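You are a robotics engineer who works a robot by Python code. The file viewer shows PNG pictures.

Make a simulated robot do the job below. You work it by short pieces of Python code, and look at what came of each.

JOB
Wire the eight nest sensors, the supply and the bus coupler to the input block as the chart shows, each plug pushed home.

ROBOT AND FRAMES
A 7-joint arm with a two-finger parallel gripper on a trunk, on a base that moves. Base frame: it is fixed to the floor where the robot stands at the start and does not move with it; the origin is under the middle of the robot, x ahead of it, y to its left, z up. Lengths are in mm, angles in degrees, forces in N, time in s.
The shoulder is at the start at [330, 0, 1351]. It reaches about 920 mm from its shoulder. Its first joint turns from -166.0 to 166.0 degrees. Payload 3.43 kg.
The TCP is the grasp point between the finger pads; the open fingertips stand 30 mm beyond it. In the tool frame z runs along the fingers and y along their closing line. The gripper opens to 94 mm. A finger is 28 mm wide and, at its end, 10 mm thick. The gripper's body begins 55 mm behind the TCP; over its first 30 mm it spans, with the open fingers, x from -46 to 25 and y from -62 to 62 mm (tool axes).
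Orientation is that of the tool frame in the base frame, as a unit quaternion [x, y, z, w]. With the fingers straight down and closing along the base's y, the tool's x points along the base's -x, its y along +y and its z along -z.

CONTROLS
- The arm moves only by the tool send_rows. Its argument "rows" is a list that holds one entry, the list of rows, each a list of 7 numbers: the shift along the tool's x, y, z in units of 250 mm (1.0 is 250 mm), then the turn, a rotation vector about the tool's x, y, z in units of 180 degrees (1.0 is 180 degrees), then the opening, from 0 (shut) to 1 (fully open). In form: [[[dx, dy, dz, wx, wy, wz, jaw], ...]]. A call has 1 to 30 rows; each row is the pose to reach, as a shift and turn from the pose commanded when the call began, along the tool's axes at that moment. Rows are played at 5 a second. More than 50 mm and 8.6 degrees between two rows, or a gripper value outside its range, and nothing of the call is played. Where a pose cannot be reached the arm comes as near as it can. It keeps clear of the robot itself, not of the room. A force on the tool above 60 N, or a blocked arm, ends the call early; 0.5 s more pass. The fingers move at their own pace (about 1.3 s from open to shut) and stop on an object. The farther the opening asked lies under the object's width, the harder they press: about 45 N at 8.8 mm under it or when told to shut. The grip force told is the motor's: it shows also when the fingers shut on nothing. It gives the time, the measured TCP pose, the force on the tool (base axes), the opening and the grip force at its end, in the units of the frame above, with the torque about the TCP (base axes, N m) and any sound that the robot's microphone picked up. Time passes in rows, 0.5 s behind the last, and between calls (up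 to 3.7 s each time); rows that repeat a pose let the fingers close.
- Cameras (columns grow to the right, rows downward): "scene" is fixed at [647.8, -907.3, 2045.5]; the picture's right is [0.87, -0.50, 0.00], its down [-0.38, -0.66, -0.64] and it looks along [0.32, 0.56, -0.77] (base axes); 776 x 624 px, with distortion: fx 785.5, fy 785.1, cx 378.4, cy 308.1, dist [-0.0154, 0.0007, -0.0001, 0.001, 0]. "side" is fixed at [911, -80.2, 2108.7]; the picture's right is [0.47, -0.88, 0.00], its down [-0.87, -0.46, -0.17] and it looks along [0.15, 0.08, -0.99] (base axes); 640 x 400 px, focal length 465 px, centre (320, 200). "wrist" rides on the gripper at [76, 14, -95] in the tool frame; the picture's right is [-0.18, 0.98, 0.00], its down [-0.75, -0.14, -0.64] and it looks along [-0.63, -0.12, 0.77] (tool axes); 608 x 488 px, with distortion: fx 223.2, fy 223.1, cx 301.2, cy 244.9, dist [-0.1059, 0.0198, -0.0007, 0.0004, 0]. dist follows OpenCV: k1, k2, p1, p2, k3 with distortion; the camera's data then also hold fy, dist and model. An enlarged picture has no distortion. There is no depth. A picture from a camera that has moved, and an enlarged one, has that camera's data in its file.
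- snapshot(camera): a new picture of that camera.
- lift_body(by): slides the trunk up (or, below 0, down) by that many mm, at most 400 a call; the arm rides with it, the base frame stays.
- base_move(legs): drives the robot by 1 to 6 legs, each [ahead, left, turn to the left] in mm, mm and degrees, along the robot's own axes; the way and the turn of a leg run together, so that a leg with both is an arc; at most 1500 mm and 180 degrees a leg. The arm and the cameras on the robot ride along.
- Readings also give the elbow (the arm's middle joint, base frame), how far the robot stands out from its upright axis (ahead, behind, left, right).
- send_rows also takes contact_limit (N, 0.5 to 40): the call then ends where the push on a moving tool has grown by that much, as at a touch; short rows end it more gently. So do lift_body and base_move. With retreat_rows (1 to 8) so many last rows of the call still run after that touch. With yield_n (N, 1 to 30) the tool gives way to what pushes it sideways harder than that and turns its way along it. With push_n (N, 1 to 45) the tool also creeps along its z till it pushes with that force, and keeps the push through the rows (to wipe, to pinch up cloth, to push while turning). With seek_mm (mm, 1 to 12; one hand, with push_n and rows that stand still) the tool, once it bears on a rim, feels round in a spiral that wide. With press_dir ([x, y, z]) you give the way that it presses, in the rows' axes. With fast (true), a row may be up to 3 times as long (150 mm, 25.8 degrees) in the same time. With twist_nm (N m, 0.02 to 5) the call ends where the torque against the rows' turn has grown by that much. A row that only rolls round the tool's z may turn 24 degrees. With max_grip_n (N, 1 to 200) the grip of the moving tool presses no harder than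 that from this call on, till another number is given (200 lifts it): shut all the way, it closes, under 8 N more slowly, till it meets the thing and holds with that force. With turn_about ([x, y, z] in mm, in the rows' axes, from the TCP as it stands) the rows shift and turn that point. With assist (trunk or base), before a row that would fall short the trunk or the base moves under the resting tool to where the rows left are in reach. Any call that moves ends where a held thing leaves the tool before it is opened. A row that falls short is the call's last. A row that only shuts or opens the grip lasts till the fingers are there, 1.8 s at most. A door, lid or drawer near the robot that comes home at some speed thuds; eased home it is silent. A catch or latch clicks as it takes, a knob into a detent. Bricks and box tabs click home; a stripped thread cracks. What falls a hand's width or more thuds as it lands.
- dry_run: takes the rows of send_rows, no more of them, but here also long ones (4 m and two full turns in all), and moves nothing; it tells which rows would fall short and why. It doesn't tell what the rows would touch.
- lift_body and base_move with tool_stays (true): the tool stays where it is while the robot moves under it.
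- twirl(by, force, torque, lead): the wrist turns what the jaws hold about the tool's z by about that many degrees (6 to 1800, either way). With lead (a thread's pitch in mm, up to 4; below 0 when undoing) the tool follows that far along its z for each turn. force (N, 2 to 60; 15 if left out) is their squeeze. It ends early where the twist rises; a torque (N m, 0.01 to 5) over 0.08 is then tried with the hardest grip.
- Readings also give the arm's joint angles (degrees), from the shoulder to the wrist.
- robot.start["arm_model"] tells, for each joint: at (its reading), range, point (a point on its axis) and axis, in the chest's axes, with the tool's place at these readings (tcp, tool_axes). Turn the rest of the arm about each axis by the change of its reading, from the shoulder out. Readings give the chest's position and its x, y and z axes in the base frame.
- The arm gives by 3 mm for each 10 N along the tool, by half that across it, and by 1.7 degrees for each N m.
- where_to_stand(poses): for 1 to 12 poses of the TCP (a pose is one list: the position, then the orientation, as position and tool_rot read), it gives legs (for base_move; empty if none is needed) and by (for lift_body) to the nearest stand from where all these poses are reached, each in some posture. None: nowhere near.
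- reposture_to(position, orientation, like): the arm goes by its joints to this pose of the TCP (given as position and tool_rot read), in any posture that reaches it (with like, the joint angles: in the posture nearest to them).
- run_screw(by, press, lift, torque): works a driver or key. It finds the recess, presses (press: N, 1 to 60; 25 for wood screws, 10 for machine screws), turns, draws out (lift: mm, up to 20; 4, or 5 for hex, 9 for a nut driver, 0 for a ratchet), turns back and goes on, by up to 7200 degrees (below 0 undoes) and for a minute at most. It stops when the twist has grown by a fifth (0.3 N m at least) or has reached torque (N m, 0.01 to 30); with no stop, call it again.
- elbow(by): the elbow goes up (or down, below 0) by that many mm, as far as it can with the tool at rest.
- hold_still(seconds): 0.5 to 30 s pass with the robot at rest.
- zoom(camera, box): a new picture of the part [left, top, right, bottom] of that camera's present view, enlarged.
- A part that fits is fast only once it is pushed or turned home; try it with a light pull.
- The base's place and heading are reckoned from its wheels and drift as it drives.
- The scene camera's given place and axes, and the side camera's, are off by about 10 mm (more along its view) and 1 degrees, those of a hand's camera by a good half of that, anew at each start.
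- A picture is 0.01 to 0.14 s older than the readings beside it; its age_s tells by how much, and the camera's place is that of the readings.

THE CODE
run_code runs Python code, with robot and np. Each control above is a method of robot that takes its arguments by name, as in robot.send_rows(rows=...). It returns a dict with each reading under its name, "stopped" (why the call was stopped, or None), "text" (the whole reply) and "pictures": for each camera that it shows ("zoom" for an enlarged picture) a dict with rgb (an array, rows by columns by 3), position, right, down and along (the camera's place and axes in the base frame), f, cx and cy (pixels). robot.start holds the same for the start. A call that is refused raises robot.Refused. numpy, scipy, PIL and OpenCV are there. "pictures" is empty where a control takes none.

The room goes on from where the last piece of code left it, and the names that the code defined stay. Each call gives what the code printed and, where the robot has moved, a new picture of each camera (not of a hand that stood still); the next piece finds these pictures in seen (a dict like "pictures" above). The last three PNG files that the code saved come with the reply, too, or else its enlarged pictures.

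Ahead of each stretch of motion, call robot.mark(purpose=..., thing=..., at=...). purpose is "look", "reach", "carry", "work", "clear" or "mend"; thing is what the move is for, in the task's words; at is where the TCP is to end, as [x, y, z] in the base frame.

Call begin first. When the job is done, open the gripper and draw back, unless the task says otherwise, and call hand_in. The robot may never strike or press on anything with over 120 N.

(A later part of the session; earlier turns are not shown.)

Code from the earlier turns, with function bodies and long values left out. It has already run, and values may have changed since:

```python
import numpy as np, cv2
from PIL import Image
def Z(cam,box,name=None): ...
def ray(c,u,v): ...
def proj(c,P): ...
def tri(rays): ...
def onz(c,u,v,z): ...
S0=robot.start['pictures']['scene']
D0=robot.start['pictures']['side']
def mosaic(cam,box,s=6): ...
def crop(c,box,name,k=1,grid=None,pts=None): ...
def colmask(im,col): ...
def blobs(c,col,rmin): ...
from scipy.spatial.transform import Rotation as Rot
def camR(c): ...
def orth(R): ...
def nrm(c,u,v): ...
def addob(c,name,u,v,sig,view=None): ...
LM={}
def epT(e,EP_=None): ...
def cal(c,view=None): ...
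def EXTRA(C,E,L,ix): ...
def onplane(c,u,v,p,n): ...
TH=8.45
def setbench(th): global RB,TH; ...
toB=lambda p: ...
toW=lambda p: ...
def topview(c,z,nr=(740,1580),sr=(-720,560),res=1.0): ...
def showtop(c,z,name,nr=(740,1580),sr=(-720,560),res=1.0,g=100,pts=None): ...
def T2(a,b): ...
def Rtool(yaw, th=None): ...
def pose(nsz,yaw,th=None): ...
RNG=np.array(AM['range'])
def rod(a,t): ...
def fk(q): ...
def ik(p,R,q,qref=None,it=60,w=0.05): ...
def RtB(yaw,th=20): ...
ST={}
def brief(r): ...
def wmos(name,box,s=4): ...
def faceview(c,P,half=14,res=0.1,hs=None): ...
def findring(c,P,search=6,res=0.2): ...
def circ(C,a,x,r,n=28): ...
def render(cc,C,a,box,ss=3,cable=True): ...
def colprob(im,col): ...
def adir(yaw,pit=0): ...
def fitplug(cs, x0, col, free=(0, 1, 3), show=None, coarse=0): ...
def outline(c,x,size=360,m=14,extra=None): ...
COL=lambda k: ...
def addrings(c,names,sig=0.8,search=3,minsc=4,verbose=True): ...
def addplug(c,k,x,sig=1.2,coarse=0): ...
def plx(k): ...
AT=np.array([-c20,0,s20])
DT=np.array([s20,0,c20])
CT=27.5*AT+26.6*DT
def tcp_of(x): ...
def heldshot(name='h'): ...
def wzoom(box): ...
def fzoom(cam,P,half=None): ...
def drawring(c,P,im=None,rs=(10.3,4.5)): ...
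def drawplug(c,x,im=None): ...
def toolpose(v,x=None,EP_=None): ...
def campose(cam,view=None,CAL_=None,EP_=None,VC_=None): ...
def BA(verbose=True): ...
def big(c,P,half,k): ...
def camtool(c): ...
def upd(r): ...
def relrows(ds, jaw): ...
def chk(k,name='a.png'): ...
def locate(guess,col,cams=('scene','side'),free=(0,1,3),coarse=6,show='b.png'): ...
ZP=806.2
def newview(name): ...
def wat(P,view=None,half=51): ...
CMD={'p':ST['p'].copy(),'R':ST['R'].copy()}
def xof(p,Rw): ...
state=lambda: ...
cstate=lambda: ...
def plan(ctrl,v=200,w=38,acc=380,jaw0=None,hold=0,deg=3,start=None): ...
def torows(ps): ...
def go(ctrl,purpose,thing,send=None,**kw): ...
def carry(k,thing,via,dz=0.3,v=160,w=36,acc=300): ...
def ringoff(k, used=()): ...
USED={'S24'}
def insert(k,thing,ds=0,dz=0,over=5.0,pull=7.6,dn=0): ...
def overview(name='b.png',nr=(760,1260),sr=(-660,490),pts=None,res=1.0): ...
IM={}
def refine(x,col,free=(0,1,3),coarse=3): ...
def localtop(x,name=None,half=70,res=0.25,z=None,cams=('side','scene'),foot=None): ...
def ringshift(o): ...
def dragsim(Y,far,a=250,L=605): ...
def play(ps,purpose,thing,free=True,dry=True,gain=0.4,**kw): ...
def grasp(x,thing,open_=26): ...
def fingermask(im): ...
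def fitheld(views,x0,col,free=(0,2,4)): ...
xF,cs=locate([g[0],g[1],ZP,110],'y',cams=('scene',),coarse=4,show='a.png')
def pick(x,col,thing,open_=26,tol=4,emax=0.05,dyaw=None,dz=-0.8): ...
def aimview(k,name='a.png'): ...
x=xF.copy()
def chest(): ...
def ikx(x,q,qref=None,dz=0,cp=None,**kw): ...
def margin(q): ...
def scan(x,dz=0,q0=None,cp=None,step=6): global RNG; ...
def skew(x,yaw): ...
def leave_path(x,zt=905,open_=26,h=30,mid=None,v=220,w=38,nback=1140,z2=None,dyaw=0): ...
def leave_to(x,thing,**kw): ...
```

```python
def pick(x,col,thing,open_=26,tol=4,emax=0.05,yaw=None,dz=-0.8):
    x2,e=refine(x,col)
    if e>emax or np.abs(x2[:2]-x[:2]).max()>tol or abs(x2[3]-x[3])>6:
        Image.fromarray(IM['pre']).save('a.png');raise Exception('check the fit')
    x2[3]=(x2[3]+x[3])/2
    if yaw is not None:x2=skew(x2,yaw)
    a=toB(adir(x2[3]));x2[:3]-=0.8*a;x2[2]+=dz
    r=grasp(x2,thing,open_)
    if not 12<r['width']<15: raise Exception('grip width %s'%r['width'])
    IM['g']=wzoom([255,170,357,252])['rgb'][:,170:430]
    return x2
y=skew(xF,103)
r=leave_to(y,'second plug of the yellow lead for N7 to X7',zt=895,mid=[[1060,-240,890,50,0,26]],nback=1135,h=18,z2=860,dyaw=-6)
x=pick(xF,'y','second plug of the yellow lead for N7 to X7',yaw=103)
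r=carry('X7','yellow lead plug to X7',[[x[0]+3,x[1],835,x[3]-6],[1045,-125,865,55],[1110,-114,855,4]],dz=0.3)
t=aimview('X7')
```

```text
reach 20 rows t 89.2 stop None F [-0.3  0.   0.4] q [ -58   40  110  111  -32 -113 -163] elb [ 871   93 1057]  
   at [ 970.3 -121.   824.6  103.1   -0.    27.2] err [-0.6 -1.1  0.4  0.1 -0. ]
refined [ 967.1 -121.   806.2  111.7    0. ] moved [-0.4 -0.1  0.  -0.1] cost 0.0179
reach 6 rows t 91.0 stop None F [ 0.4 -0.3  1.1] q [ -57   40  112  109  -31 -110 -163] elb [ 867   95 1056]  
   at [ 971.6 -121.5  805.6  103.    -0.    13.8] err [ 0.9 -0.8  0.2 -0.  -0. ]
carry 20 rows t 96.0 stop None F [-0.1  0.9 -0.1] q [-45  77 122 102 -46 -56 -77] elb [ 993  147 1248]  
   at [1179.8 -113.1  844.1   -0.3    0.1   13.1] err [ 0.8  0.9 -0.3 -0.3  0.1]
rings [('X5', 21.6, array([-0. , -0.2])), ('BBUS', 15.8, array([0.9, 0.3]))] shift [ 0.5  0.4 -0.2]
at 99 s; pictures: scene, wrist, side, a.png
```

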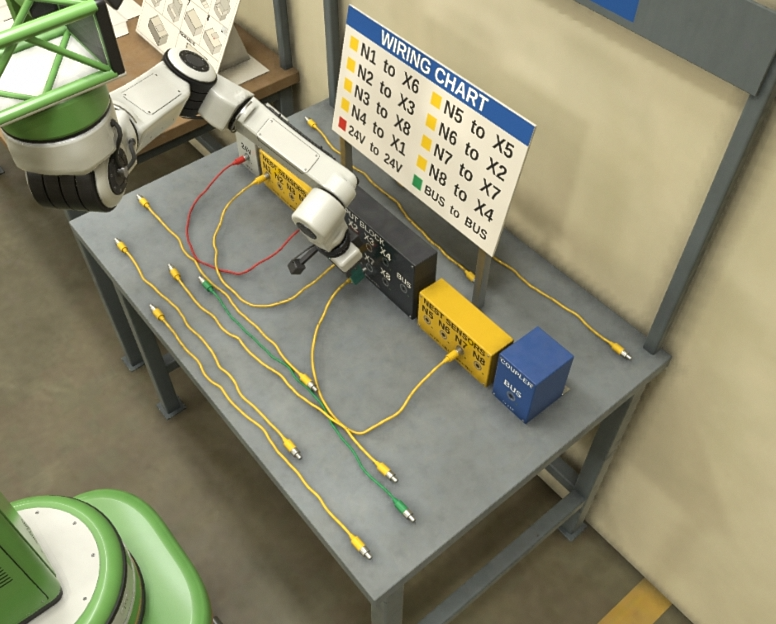

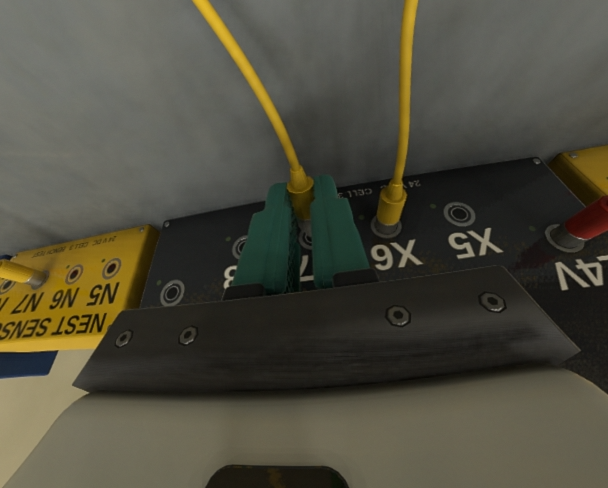

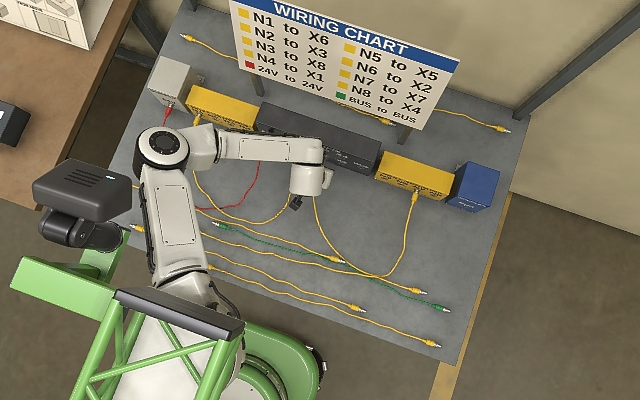

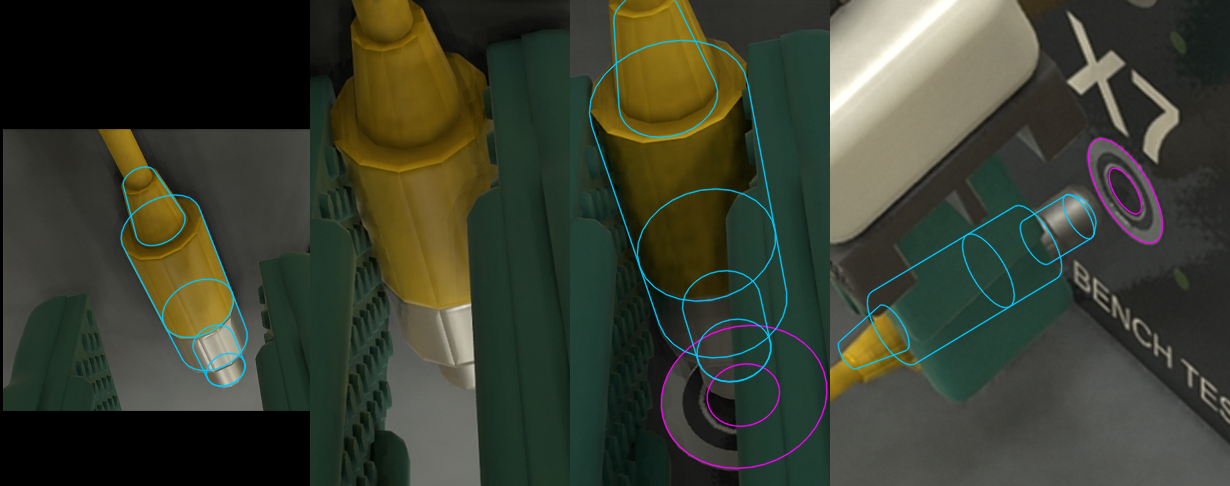

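```python
def boost(im,g=0.6): return (255*(im/255.)**g).astype(np.uint8)
H2=wzoom([255,166,357,248]);cS=fzoom('scene',LM['X7']-35*adir(0));cb=big(cS,toW(state()[:3])-15*adir(0),110,3)
xs=state()[:5];xt=xs+[0,0,0.3,0,6]
a=boost(H2['rgb']);a=cv2.resize(a[:,170:400],None,fx=1.36,fy=1.36,interpolation=cv2.INTER_CUBIC)[:660]
b_=cv2.resize(boost(drawplug(H2,xt))[:,170:400],None,fx=1.36,fy=1.36,interpolation=cv2.INTER_CUBIC)[:660]
Image.fromarray(np.hstack([a,b_,drawplug(cb,xt,drawring(cb,LM['X7'],boost(cb['rgb'],.7)))])).save('a.png')
print(ST['r']['width'],ST['r']['finger_force'],ST['r']['ft_torque'])
```

```text
13.1 45.1 [0.0, 0.02, -0.02]
at 104 s; pictures: a.png
```

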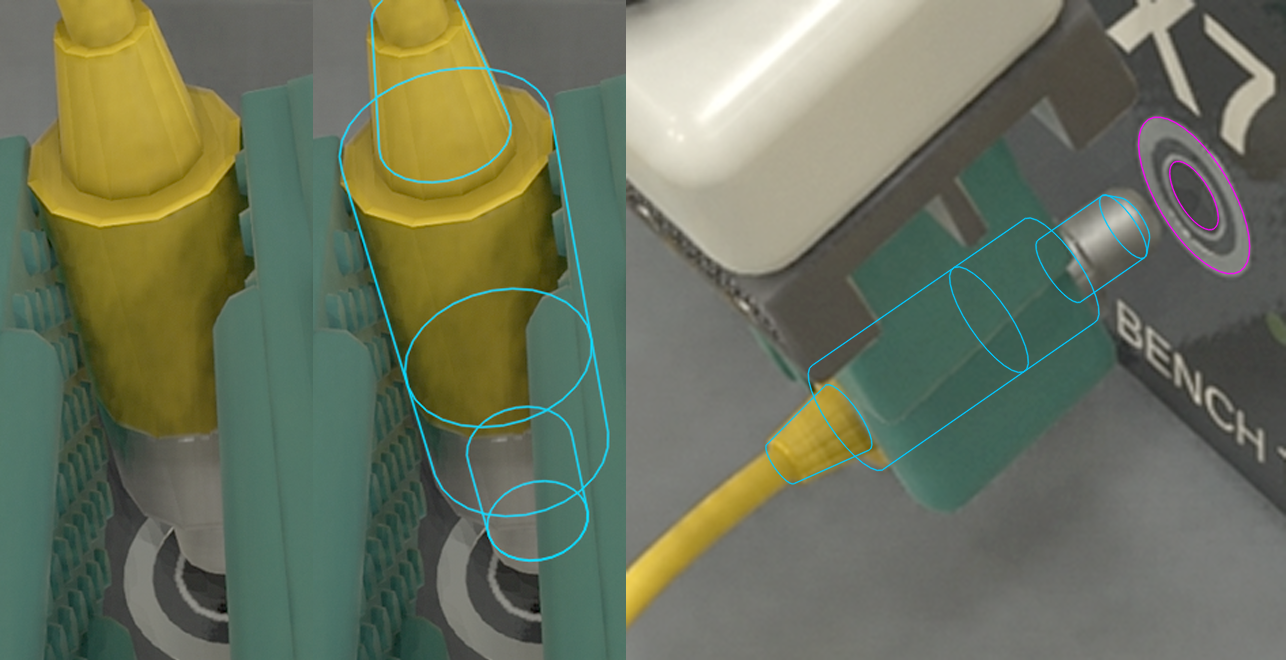

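```python
def insert(k,thing,ds=0,dz=0,over=5.0,pull=8.0,dn=0,dp=0,lim=25):
    b=toB(LM[k])+[dn,ds,dz];m=state();c=cstate();e=b-m[:3]
    def P(n,f=1):
        R=Rot.from_rotvec(toW([0,-np.radians(dp*f),0])).as_matrix()@CMD['R'];return (CMD['p']+CMD['R']@CT+toW([n,e[1]*f,e[2]*f])-R@CT,R,0)
    ns=np.array([6,9,11.5,14,16.5,18.7,20.7,22.3,23.8,25]);ns=6+(ns-6)*(e[0]+over-6)/19
    r=play([P(2.5,.7)]+[P(n) for n in ns],'work',thing,free=False,dry=False,contact_limit=lim)
    ok='snap' in str(r.get('heard','')) and not r['stopped']
    if not ok: print('NO SNAP or stop',r['text']);return False
    p,R=CMD['p'],CMD['R'];n0=state()[0]
    r=play([(p+toW([-n,0,0]),R,0) for n in (3.2,6.2,pull,pull,pull)],'work','light pull on '+thing.split(' into ')[0],free=False,dry=False)
    print('   gave',round(n0-state()[0],1),'short of face',round(b[0]-state()[0],1));USED.add(k);return True
ok=insert('X7','yellow lead plug into X7',ds=0.4,dz=-1.2,dn=-0.8,dp=-1.5)
_=chk('X7')
overview()
```

```text
work 11 rows t 106.9 stop None F [-12.4   0.2   2.2] q [-43  77 121  97 -53 -55 -72] elb [1001  138 1251] {'heard': 'snap'} 
   at [1197.6 -114.1  842.7   -0.3   -2.2   13.6] err [-5.6 -0.5 -0.2 -0.1 -0.7]
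work 5 rows t 107.9 stop None F [ 4.3 -1.   0. ] q [-43  77 121  98 -51 -55 -73] elb [ 999  142 1245]  
   at [1196.8 -115.   842.3   -0.3   -1.2   13.6] err [ 1.6 -1.4 -0.6 -0.1  0.2]
   gave 0.8 short of face 1.4
at 108 s; pictures: scene, wrist, side, a.png, b.png
```

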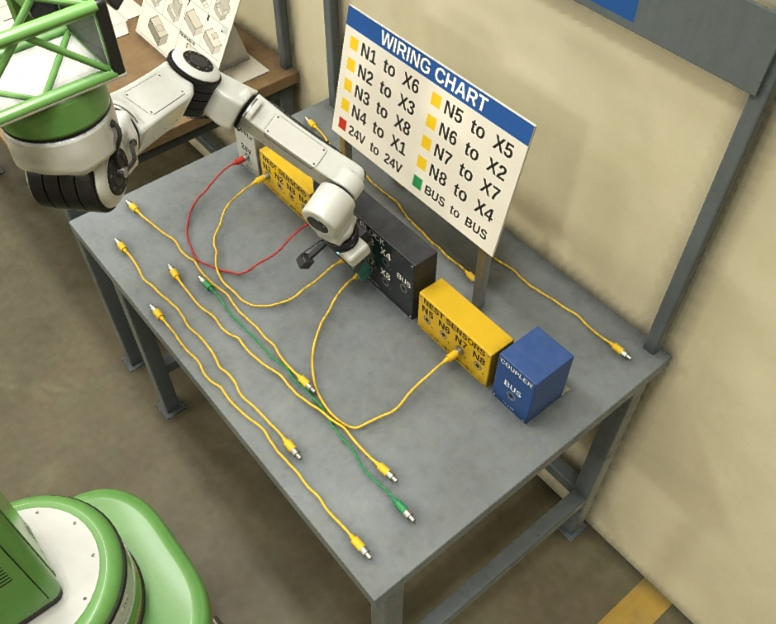

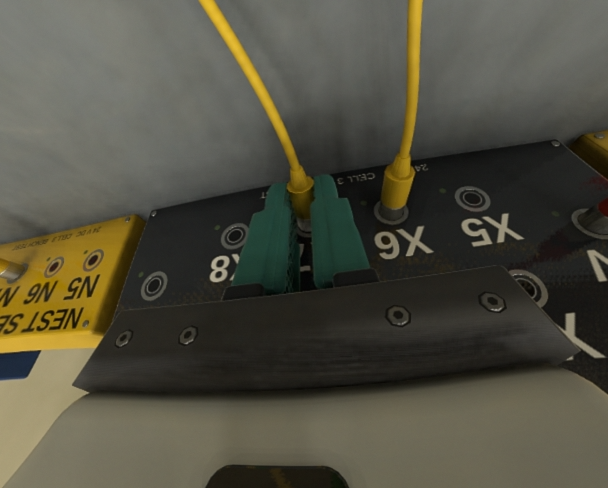

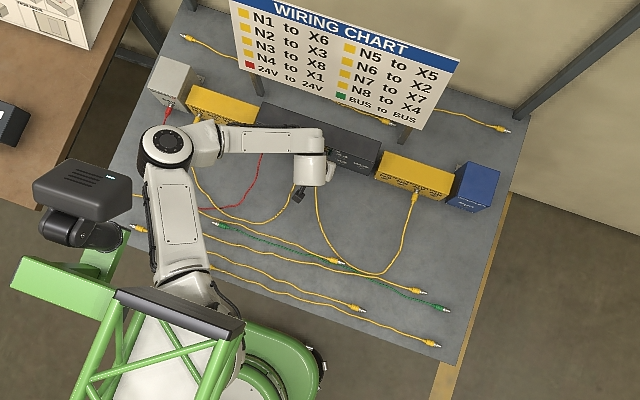

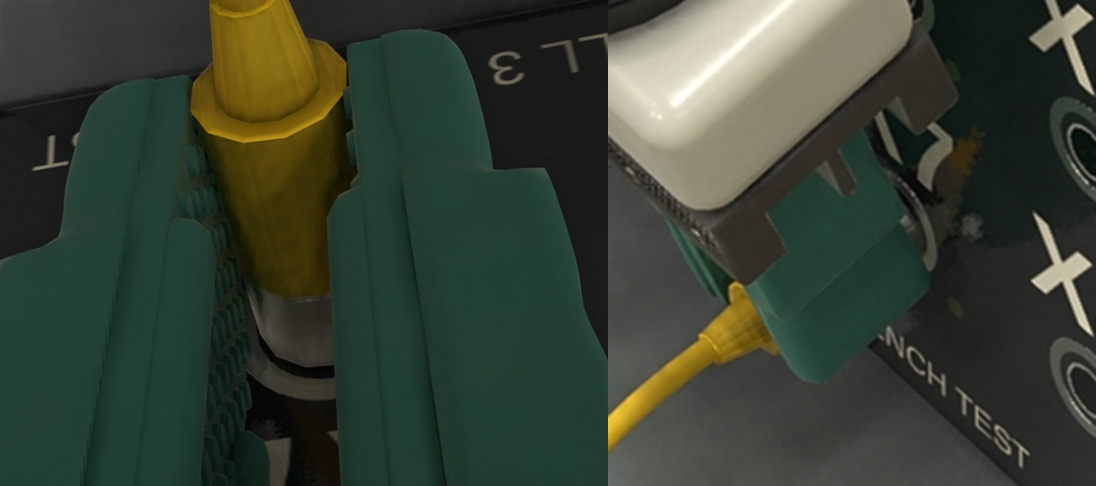

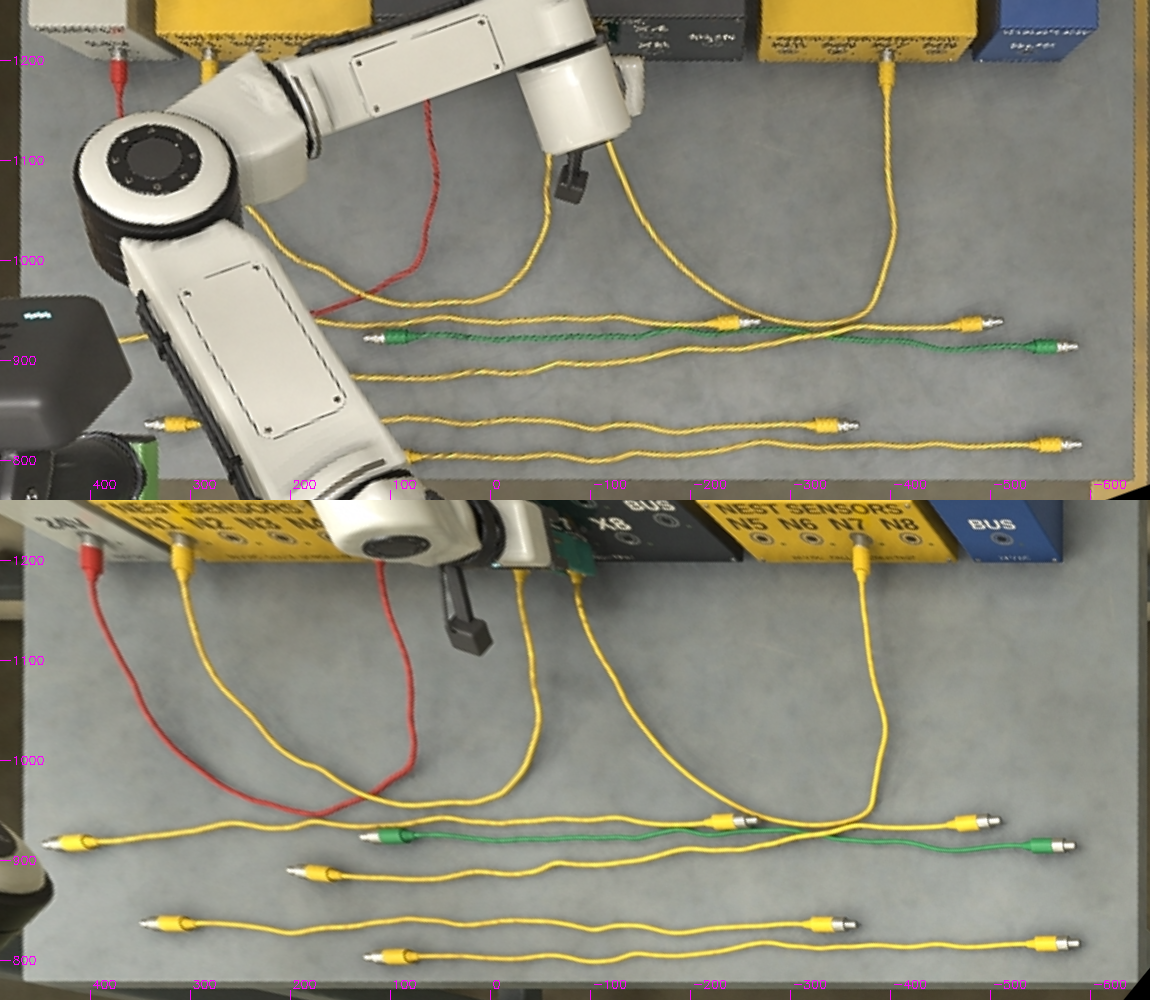

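```python
def setgrip(th):
    global GT,AT,DT,CT
    GT=th;s,c=np.sin(np.radians(th)),np.cos(np.radians(th));AT=np.array([-c,0,s]);DT=np.array([s,0,c])
    CT=(13.5*c+30*s+4.55)*AT+(11.5*s+27.5*c-3.17)*DT
def Rtool(yaw,th=20): return Rot.from_euler('z',TH+yaw,degrees=True).as_matrix()@Rot.from_euler('y',180-(th-20+GT),degrees=True).as_matrix()
setgrip(20);print(CT,cstate())
def leave_path(x,zt=905,open_=26,h=30,mid=None,v=220,w=38,nback=1140,z2=None,dyaw=0):
    s=cstate();yw0=s[3]
    ctrl=[[s[0]-5,s[1],s[2]+22,yw0,s[4],27],[nback,s[1],max(zt,s[2]+50),yw0,s[4],27]]
    ctrl+=mid if mid is not None else [[min(nback,(nback+x[0])/2),(s[1]+x[1])/2,max(zt,s[2]+40),(yw0+x[3])/2,s[4]/2,open_]]
    ctrl+=[[x[0],x[1],z2 or zt,x[3]+dyaw,x[4],open_],[x[0],x[1],x[2]+h,x[3],x[4],open_]]
    ps,Y=plan(ctrl,v=v,w=w,jaw0=27);return [(CMD['p'],CMD['R'],27)]+ps
xB,cs=locate([916,432,ZP,95],'y',cams=('scene',),coarse=4,show='a.png')
setgrip(10);print(CT,cstate())
x=xB;b=toB(LM['N3'])
via=[[x[0],x[1],870,x[3],0],[1040,480,1010,72,8],[1130,470,1050,55,10],[1110,280,950,15,3],[1115,170,868,1,0]]
ps,Y=plan([v_+[0] for v_ in via]+[[b[0]-45,b[1],b[2],0,0,0],[b[0]-20,b[1],b[2],0,0,0]],v=180,w=36,acc=280,jaw0=0,start=tcp_of(x))
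print(len(ps),Y[:,2].max(),Y[:,1].max(),[dragsim(Y,[938,-216],a) for a in (100,250,600)])
```

```text
[-16.7   0.   34.4] [1195.2 -113.6  842.9   -0.1   -1.5   13.6]
plug [915.5 428.5 806.2  93.2   0. ] 0.0215
[-18.2   0.   29.5] [1195.1 -113.6  848.    -0.1    8.5   13.6]
26 1029.2621464972767 470.4358734335485 [array([953.9, -44.6]), array([950.6, -78.3]), array([ 948., -105.])]
at 108 s; pictures: a.png
```

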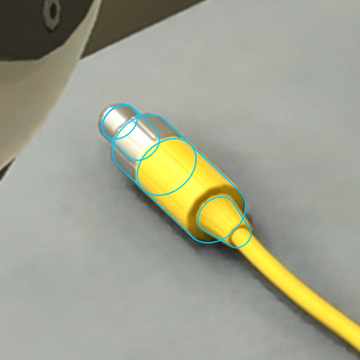

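```python
r=leave_to(xB,'left plug of the yellow lead for N3 to X8',zt=925,mid=[[1030,160,945,45,4,26]],nback=1135)
x=pick(xB,'y','left plug of the yellow lead for N3 to X8',dz=-0.5)
via=[[x[0],x[1],865,x[3],0],[1075,460,980,68,10],[1160,450,1050,52,14],[1115,270,950,14,4],[1115,170,868,1,0]]
r=carry('N3','yellow lead plug to N3',via,dz=0.0,v=180,w=36,acc=280)
t=aimview('N3')
```

```text
reach 23 rows t 114.0 stop None F [-0.4 -0.1 -0.2] q [-106   74  115   73  -70  -58  -72] elb [ 653  264 1235]  
   at [915.3 427.5 835.8  93.2  -0.2  26.5] err [-0.2 -1.  -0.4 -0.  -0.2]
refined [915.  429.3 806.2  93.7   0. ] moved [-0.5  0.8  0.   0.5] cost 0.0108
reach 7 rows t 116.0 stop None F [ 0.1 -0.5  1.4] q [-104   71  116   68  -69  -56  -71] elb [ 663  264 1217]  
   at [915.2 427.3 805.7  93.7  -0.2  13.8] err [ 0.2 -1.1  0.   0.2 -0.2]
carry 27 rows t 121.7 stop None F [-0.6 -0.3 -0.1] q [-77  69 110  79 -70 -58 -10] elb [ 828  240 1208]  
   at [1179.8  168.4  844.     0.1    0.1   13.8] err [ 0.3  0.5 -0.1  0.1  0.1]
rings [('N2', 12.8, array([-1.4, -0.1])), ('X5', 6.3, array([-0.6, -0.3]))] shift [ 0.4 -1.2 -0.5]
at 125 s; pictures: scene, wrist, side, a.png
```

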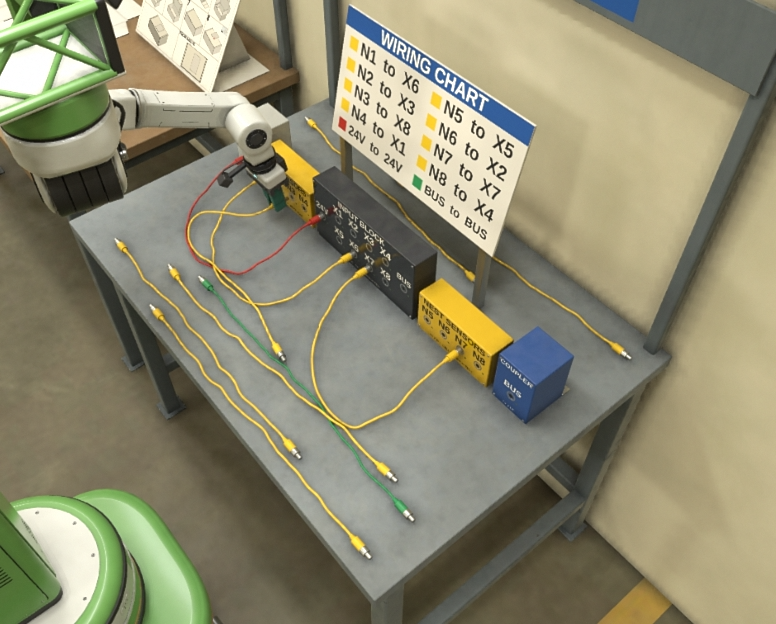

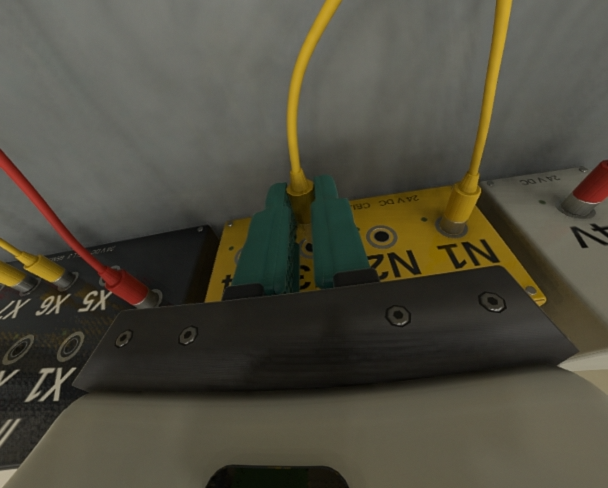

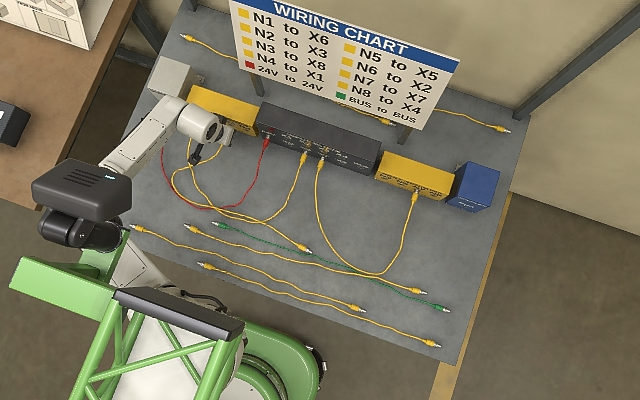

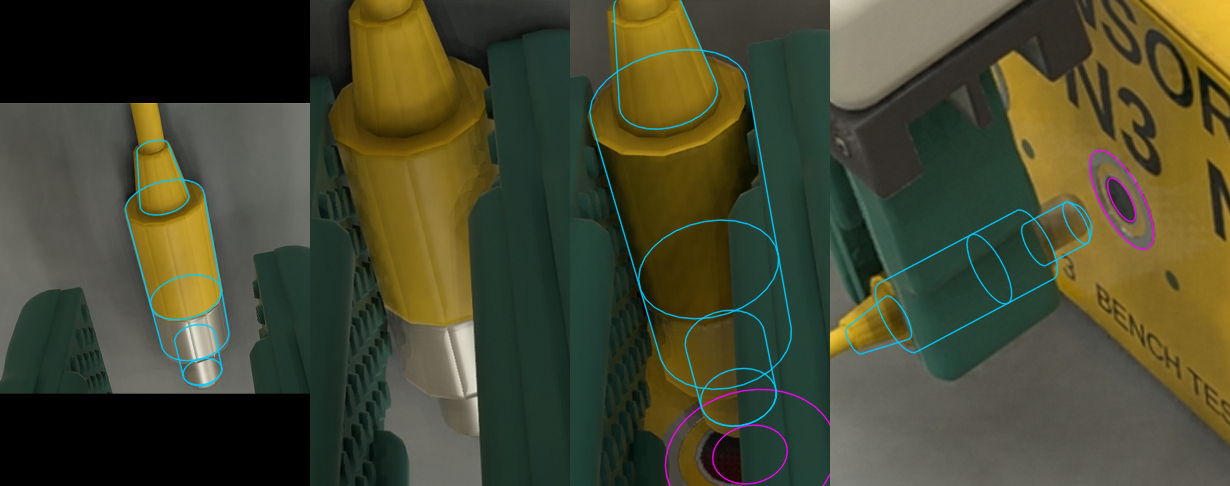

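```python
ok=insert('N3','yellow lead plug into N3',ds=-1.2,dz=-0.8,dn=-0.2)
overview()
def find(u,v,yaw,col,cams=('scene','side'),foot=24,name='a.png',src='scene',free=(0,1,3)):
    c=dict({'scene':S0,'side':D0}[src]);c['cam']=src;g=toB(onz(cal(c),u,v,ZP))+21*toB(adir(yaw))
    x,cs=locate([g[0],g[1],ZP,yaw],col,cams=cams,coarse=3,show=None,free=free)
    im=localtop(x,None,half=60,res=0.3,foot=foot,cams=cams);o=np.hstack([outline(c_,x,size=im.shape[0]) for c_ in cs[:1]]+[im]);Image.fromarray(o).save(name);return x
xB2=find(277,349,-105,'y')
```

```text
work 11 rows t 127.9 stop None F [-15.2  -1.6   4.2] q [-73  68 108  74 -71 -59  -8] elb [ 850  231 1206] {'heard': 'snap'} 
   at [1198.5  167.5  842.6    0.    -0.7   13.8] err [-5.8  0.7 -0.6 -0.  -0.7]
work 5 rows t 129.2 stop None F [ 8.4  2.3 -1.9] q [-74  68 108  76 -70 -58  -9] elb [ 845  237 1203]  
   at [1198.7  167.5  842.5    0.2    0.6   13.8] err [ 2.4  0.8 -0.7  0.1  0.5]
   gave -0.1 short of face 0.6
plug [ 933.6 -168.7  806.2  -92.     0. ] 0.0137
at 129 s; pictures: scene, wrist, side, b.png, a.png
```

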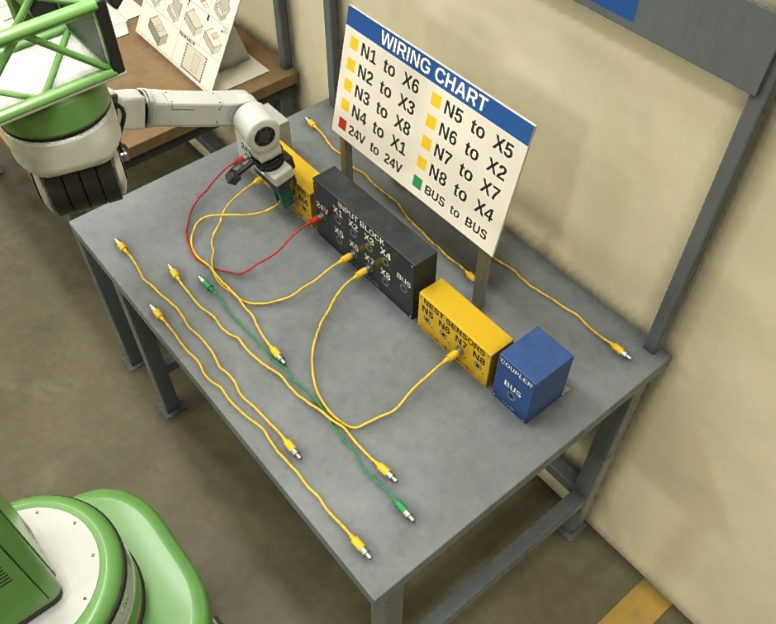

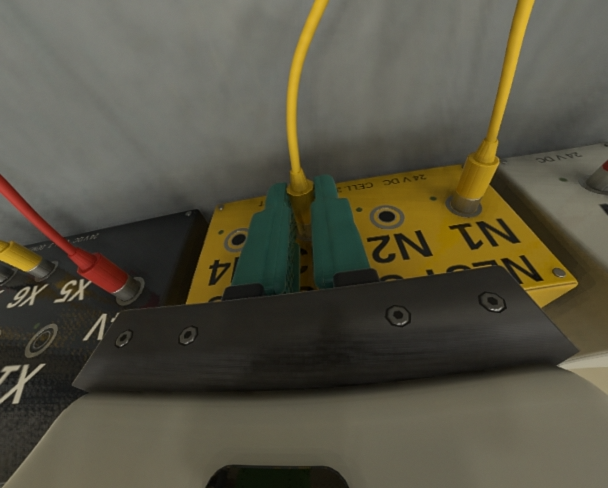

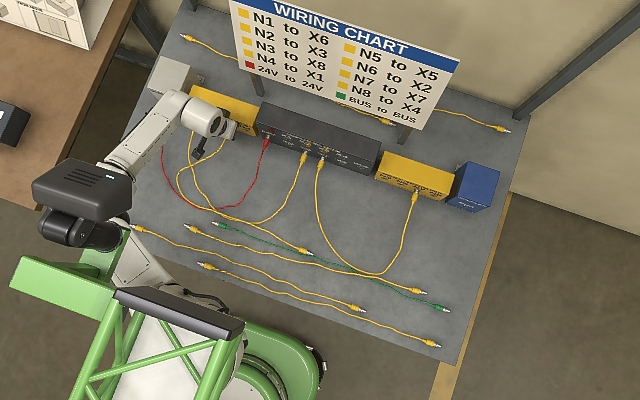

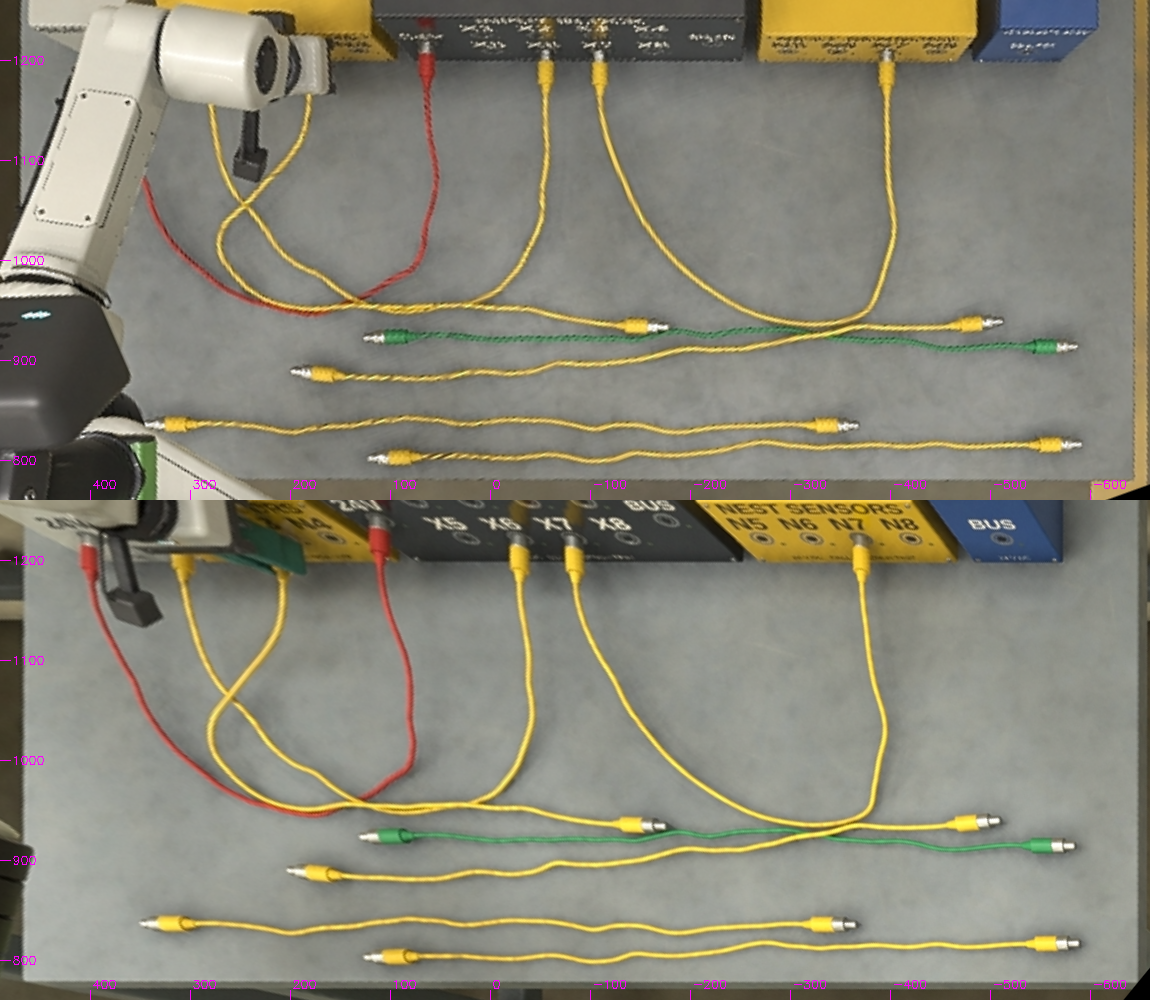

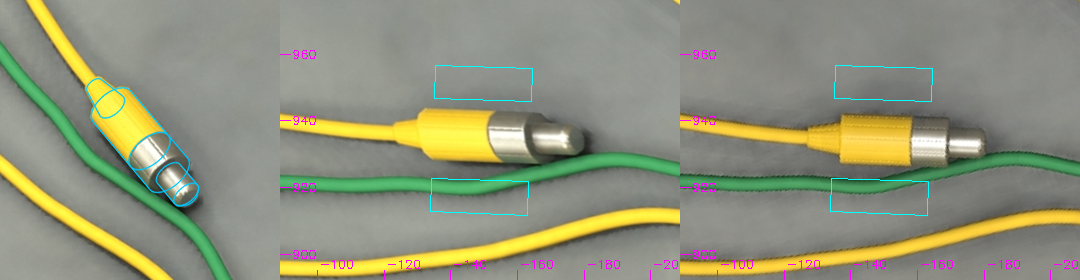

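```python
def scoop(x,thing,side,open_=24,shift=11,dz=-0.6):
    # side: unit vector (n,s) along which the plug is eased away from a cable
    d=np.r_[side,0,0,0];x=np.array(x,float);x[:3]-=0.8*toB(adir(x[3]));up=np.array([0,0,1,0,0.])
    c=[x+2.5*d+14*up,x+2.5*d+5.2*up,x+3*d+4.6*up,x+(shift-1)*d+4.6*up,x+shift*d+4*up,x+shift*d+dz*up]
    ps,Y=plan([list(v)+[open_] for v in c],v=70,acc=110,hold=1,jaw0=open_,deg=2);ps.append((ps[-1][0],ps[-1][1],0))
    r=play(ps,'reach',thing,gain=0.25);IM['g']=wzoom([255,170,357,252])['rgb'][:,170:430];return c[-1]
setgrip(20)
y=xB2+[2.5,0,0,0,0]
r=leave_to(y,'second plug of the yellow lead for N3 to X8',zt=925,mid=[[1040,0,945,-45,-4,24]],nback=1135,open_=24)
x2,e=refine(xB2,'y')
assert e<0.05 and np.abs(x2[:2]-xB2[:2]).max()<4
x2[3]=(x2[3]+xB2[3])/2
x=scoop(x2,'second plug of the yellow lead for N3 to X8',[1,0])
c=big(fzoom('scene',toW(x[:3])-20*adir(x[3])),toW(x[:3])-20*adir(x[3]),122,2)
Image.fromarray(np.hstack([IM['pre'],wzoom([235,135,377,249])['rgb'][:486,100:500],c['rgb'][:486]])).save('a.png')
```

```text
reach 20 rows t 134.4 stop None F [0.5 0.6 0.1] q [-70  67 133 120 -57 -52  30] elb [ 855  224 1184]  
   at [ 936.  -168.4  836.   -92.     0.    24.8] err [-0.1  0.4 -0.2  0.   0. ]
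refined [ 933.7 -169.6  806.2  -92.4    0. ] moved [ 0.2 -0.9  0.  -0.4] cost 0.0144
reach 12 rows t 137.3 stop None F [-2.8  1.9 12.9] q [-68  65 134 115 -57 -49  33] elb [ 860  212 1172]  
   at [ 942.1 -168.3  809.   -92.5   -0.2   13.2] err [-2.6  0.5  3.4 -0.3 -0.2]
at 137 s; pictures: scene, wrist, side, a.png
```

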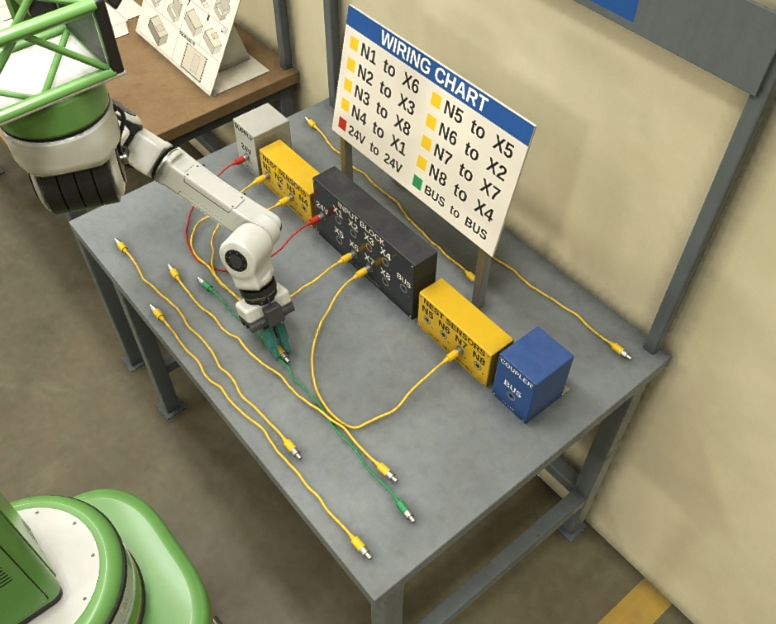

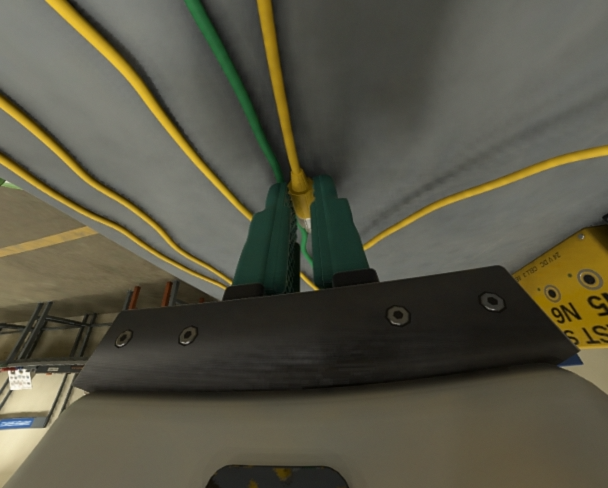

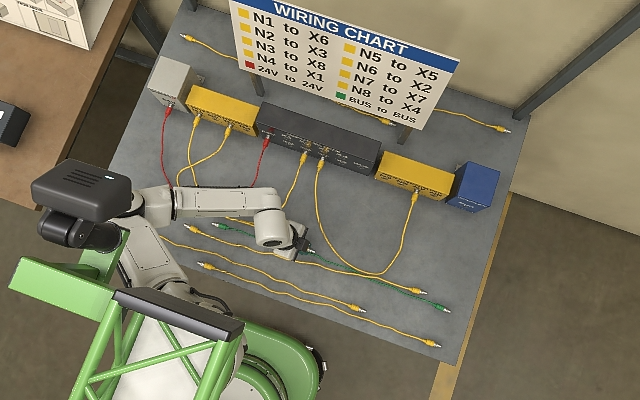

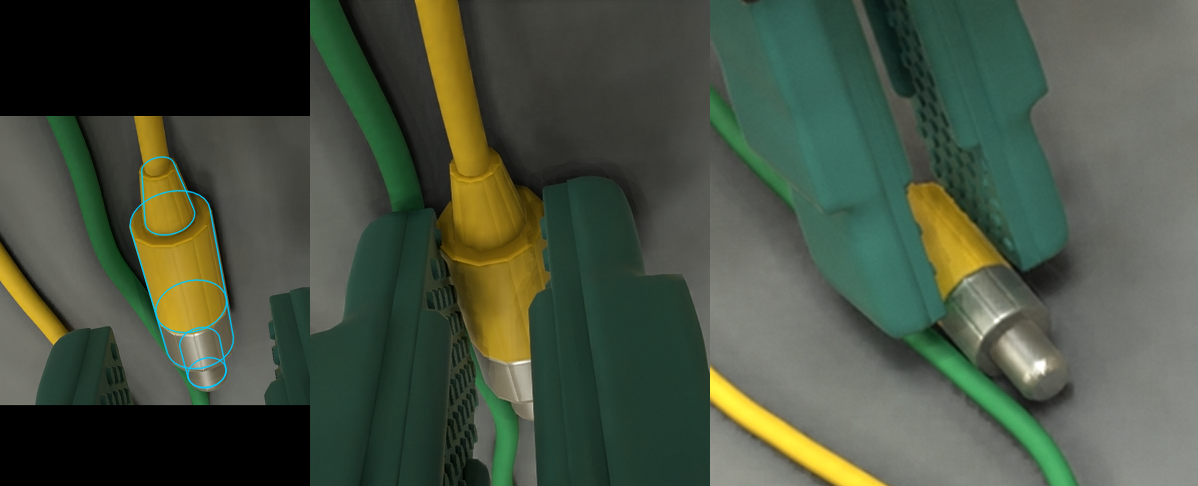

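```python
p_,R_=tcp_of(x);CMD.update(p=p_,R=R_)
def play(ps,purpose,thing,free=True,dry=True,gain=0.4,**kw):
    rows=torows(ps)
    if len(rows)>30: raise Exception('too many rows %d'%len(rows))
    if dry:
        d=robot.dry_run(rows=[rows])
        if 'every row is in reach' not in d['text']: raise Exception(d['text'])
    robot.mark(purpose=purpose,thing=thing,at=[round(float(x),1) for x in ps[-1][0]])
    r=upd(robot.send_rows(rows=[rows],**kw));aim=xof(*ps[-1][:2]);err=(state()-aim)[:5];m=state()
    F=toB(r.get('mean force',r['force']));free=free and np.linalg.norm(F)<3
    if r['stopped']: CMD.update(p=ST['p'].copy(),R=ST['R'].copy())
    else:
        a=(gain if np.linalg.norm(err[:3])<3.5 else 0.85) if free else 0
        CMD.update(p=(1-a)*ps[-1][0]+a*ST['p'],R=orth((1-a)*ps[-1][1]+a*ST['R']))
        if free: ST['p'],ST['R']=CMD['p'].copy(),CMD['R'].copy()
    ex={k:v for k,v in r.items() if k not in('stopped','text','time_s','position','tool_rot','force','ft_torque','width','finger_force','joint angles','elbow','trunk travel left (down, up)','robot x, y, heading','stands out','chest position','chest axes','pictures','mean force',"joints allow a turn about the tool's z of")}
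    print(purpose,len(rows),'rows t',r['time_s'],'stop',r['stopped'],'F',F,'q',np.round(r['joint angles']).astype(int),'elb',toB(r['elbow']).astype(int),ex or '','\n   at',m,'err',err)
    return r
r=carry('X8','yellow lead plug to X8',[[x[0],x[1],835,x[3]],[x[0]+10,x[1]-3,880,x[3]+8],[1040,-200,900,-45],[1115,-170,872,-3]],dz=0.5,v=140,w=32,acc=250)
t=aimview('X8')
```

```text
carry 22 rows t 141.9 stop None F [ 0.2 -0.1 -0.2] q [-60  35  92 105 -22 -86 -40] elb [ 856   79 1046]  
   at [1178.1 -166.1  842.9   -0.2   -0.1   13.2] err [-0.9 -0.2 -1.7 -0.2 -0.1]
rings [('N5', 13.5, array([1.3, 1.7])), ('X5', 16.0, array([-1.5,  0.8]))] shift [ 1.3 -0.1  0.4]
at 142 s; pictures: scene, wrist, side, a.png
```

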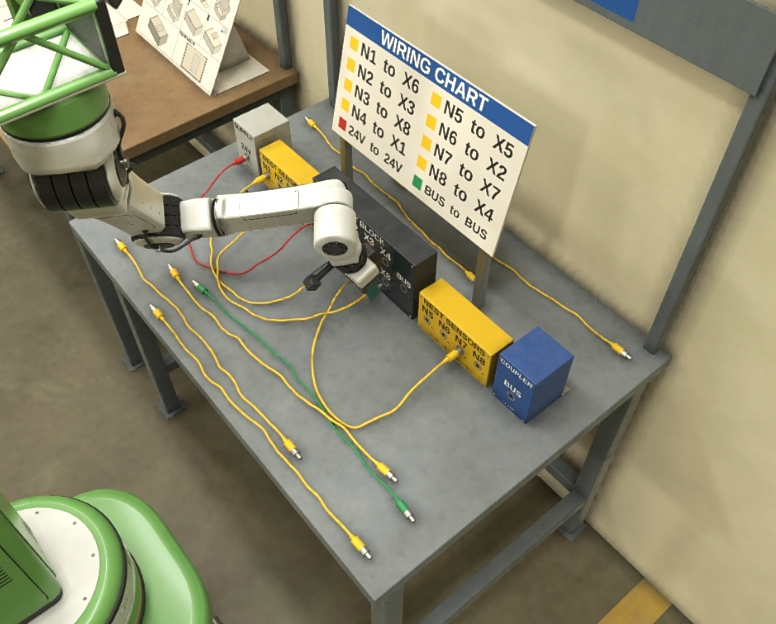

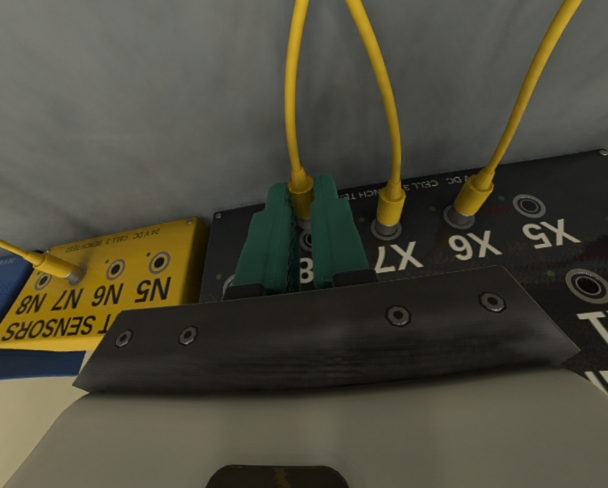

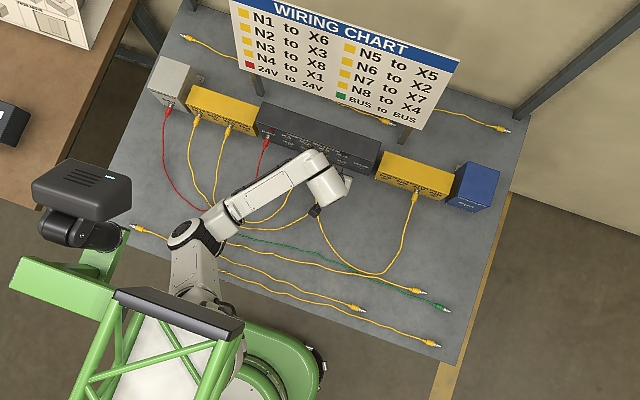

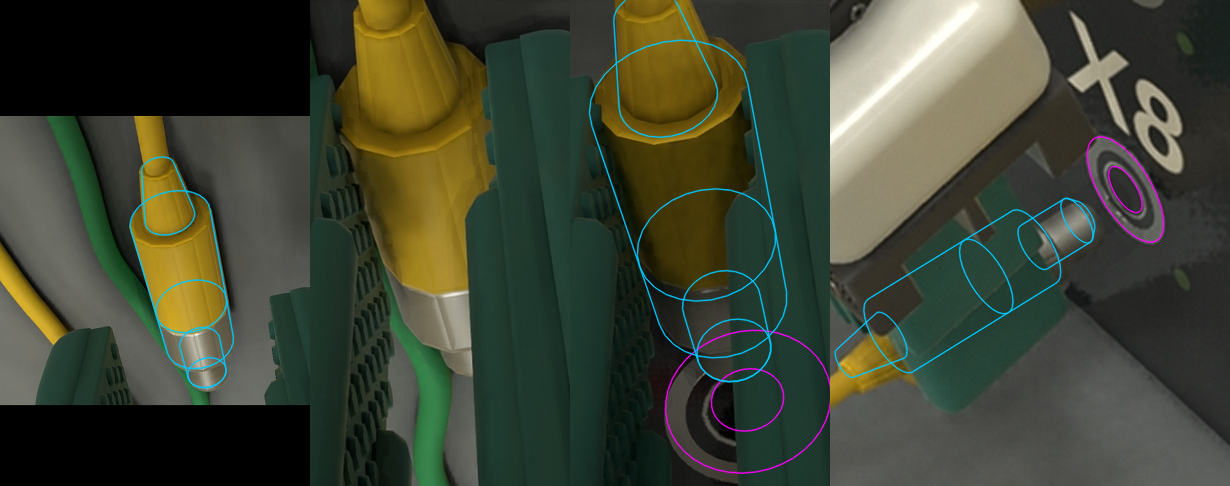

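```python
ok=insert('X8','yellow lead plug into X8',ds=-0.2,dz=0.7,dn=0.8,dp=-0.7)
overview()
```

```text
work 11 rows t 144.3 stop None F [-19.6   4.7   2.7] q [-54  36  86 100 -25 -86 -38] elb [ 876   71 1052] {'heard': 'snap'} 
   at [1196.4 -166.4  844.8    0.1   -2.    13.2] err [-8.3 -0.2  0.   0.2 -1.3]
work 5 rows t 145.4 stop None F [-0.8 -0.4  0.8] q [-55  35  88 101 -24 -86 -38] elb [ 868   74 1049]  
   at [1195.7 -166.7  844.9   -0.    -0.8   13.2] err [-1.  -0.5  0.1  0.1 -0. ]
   gave 0.7 short of face 4.0
at 145 s; pictures: scene, wrist, side, b.png
```

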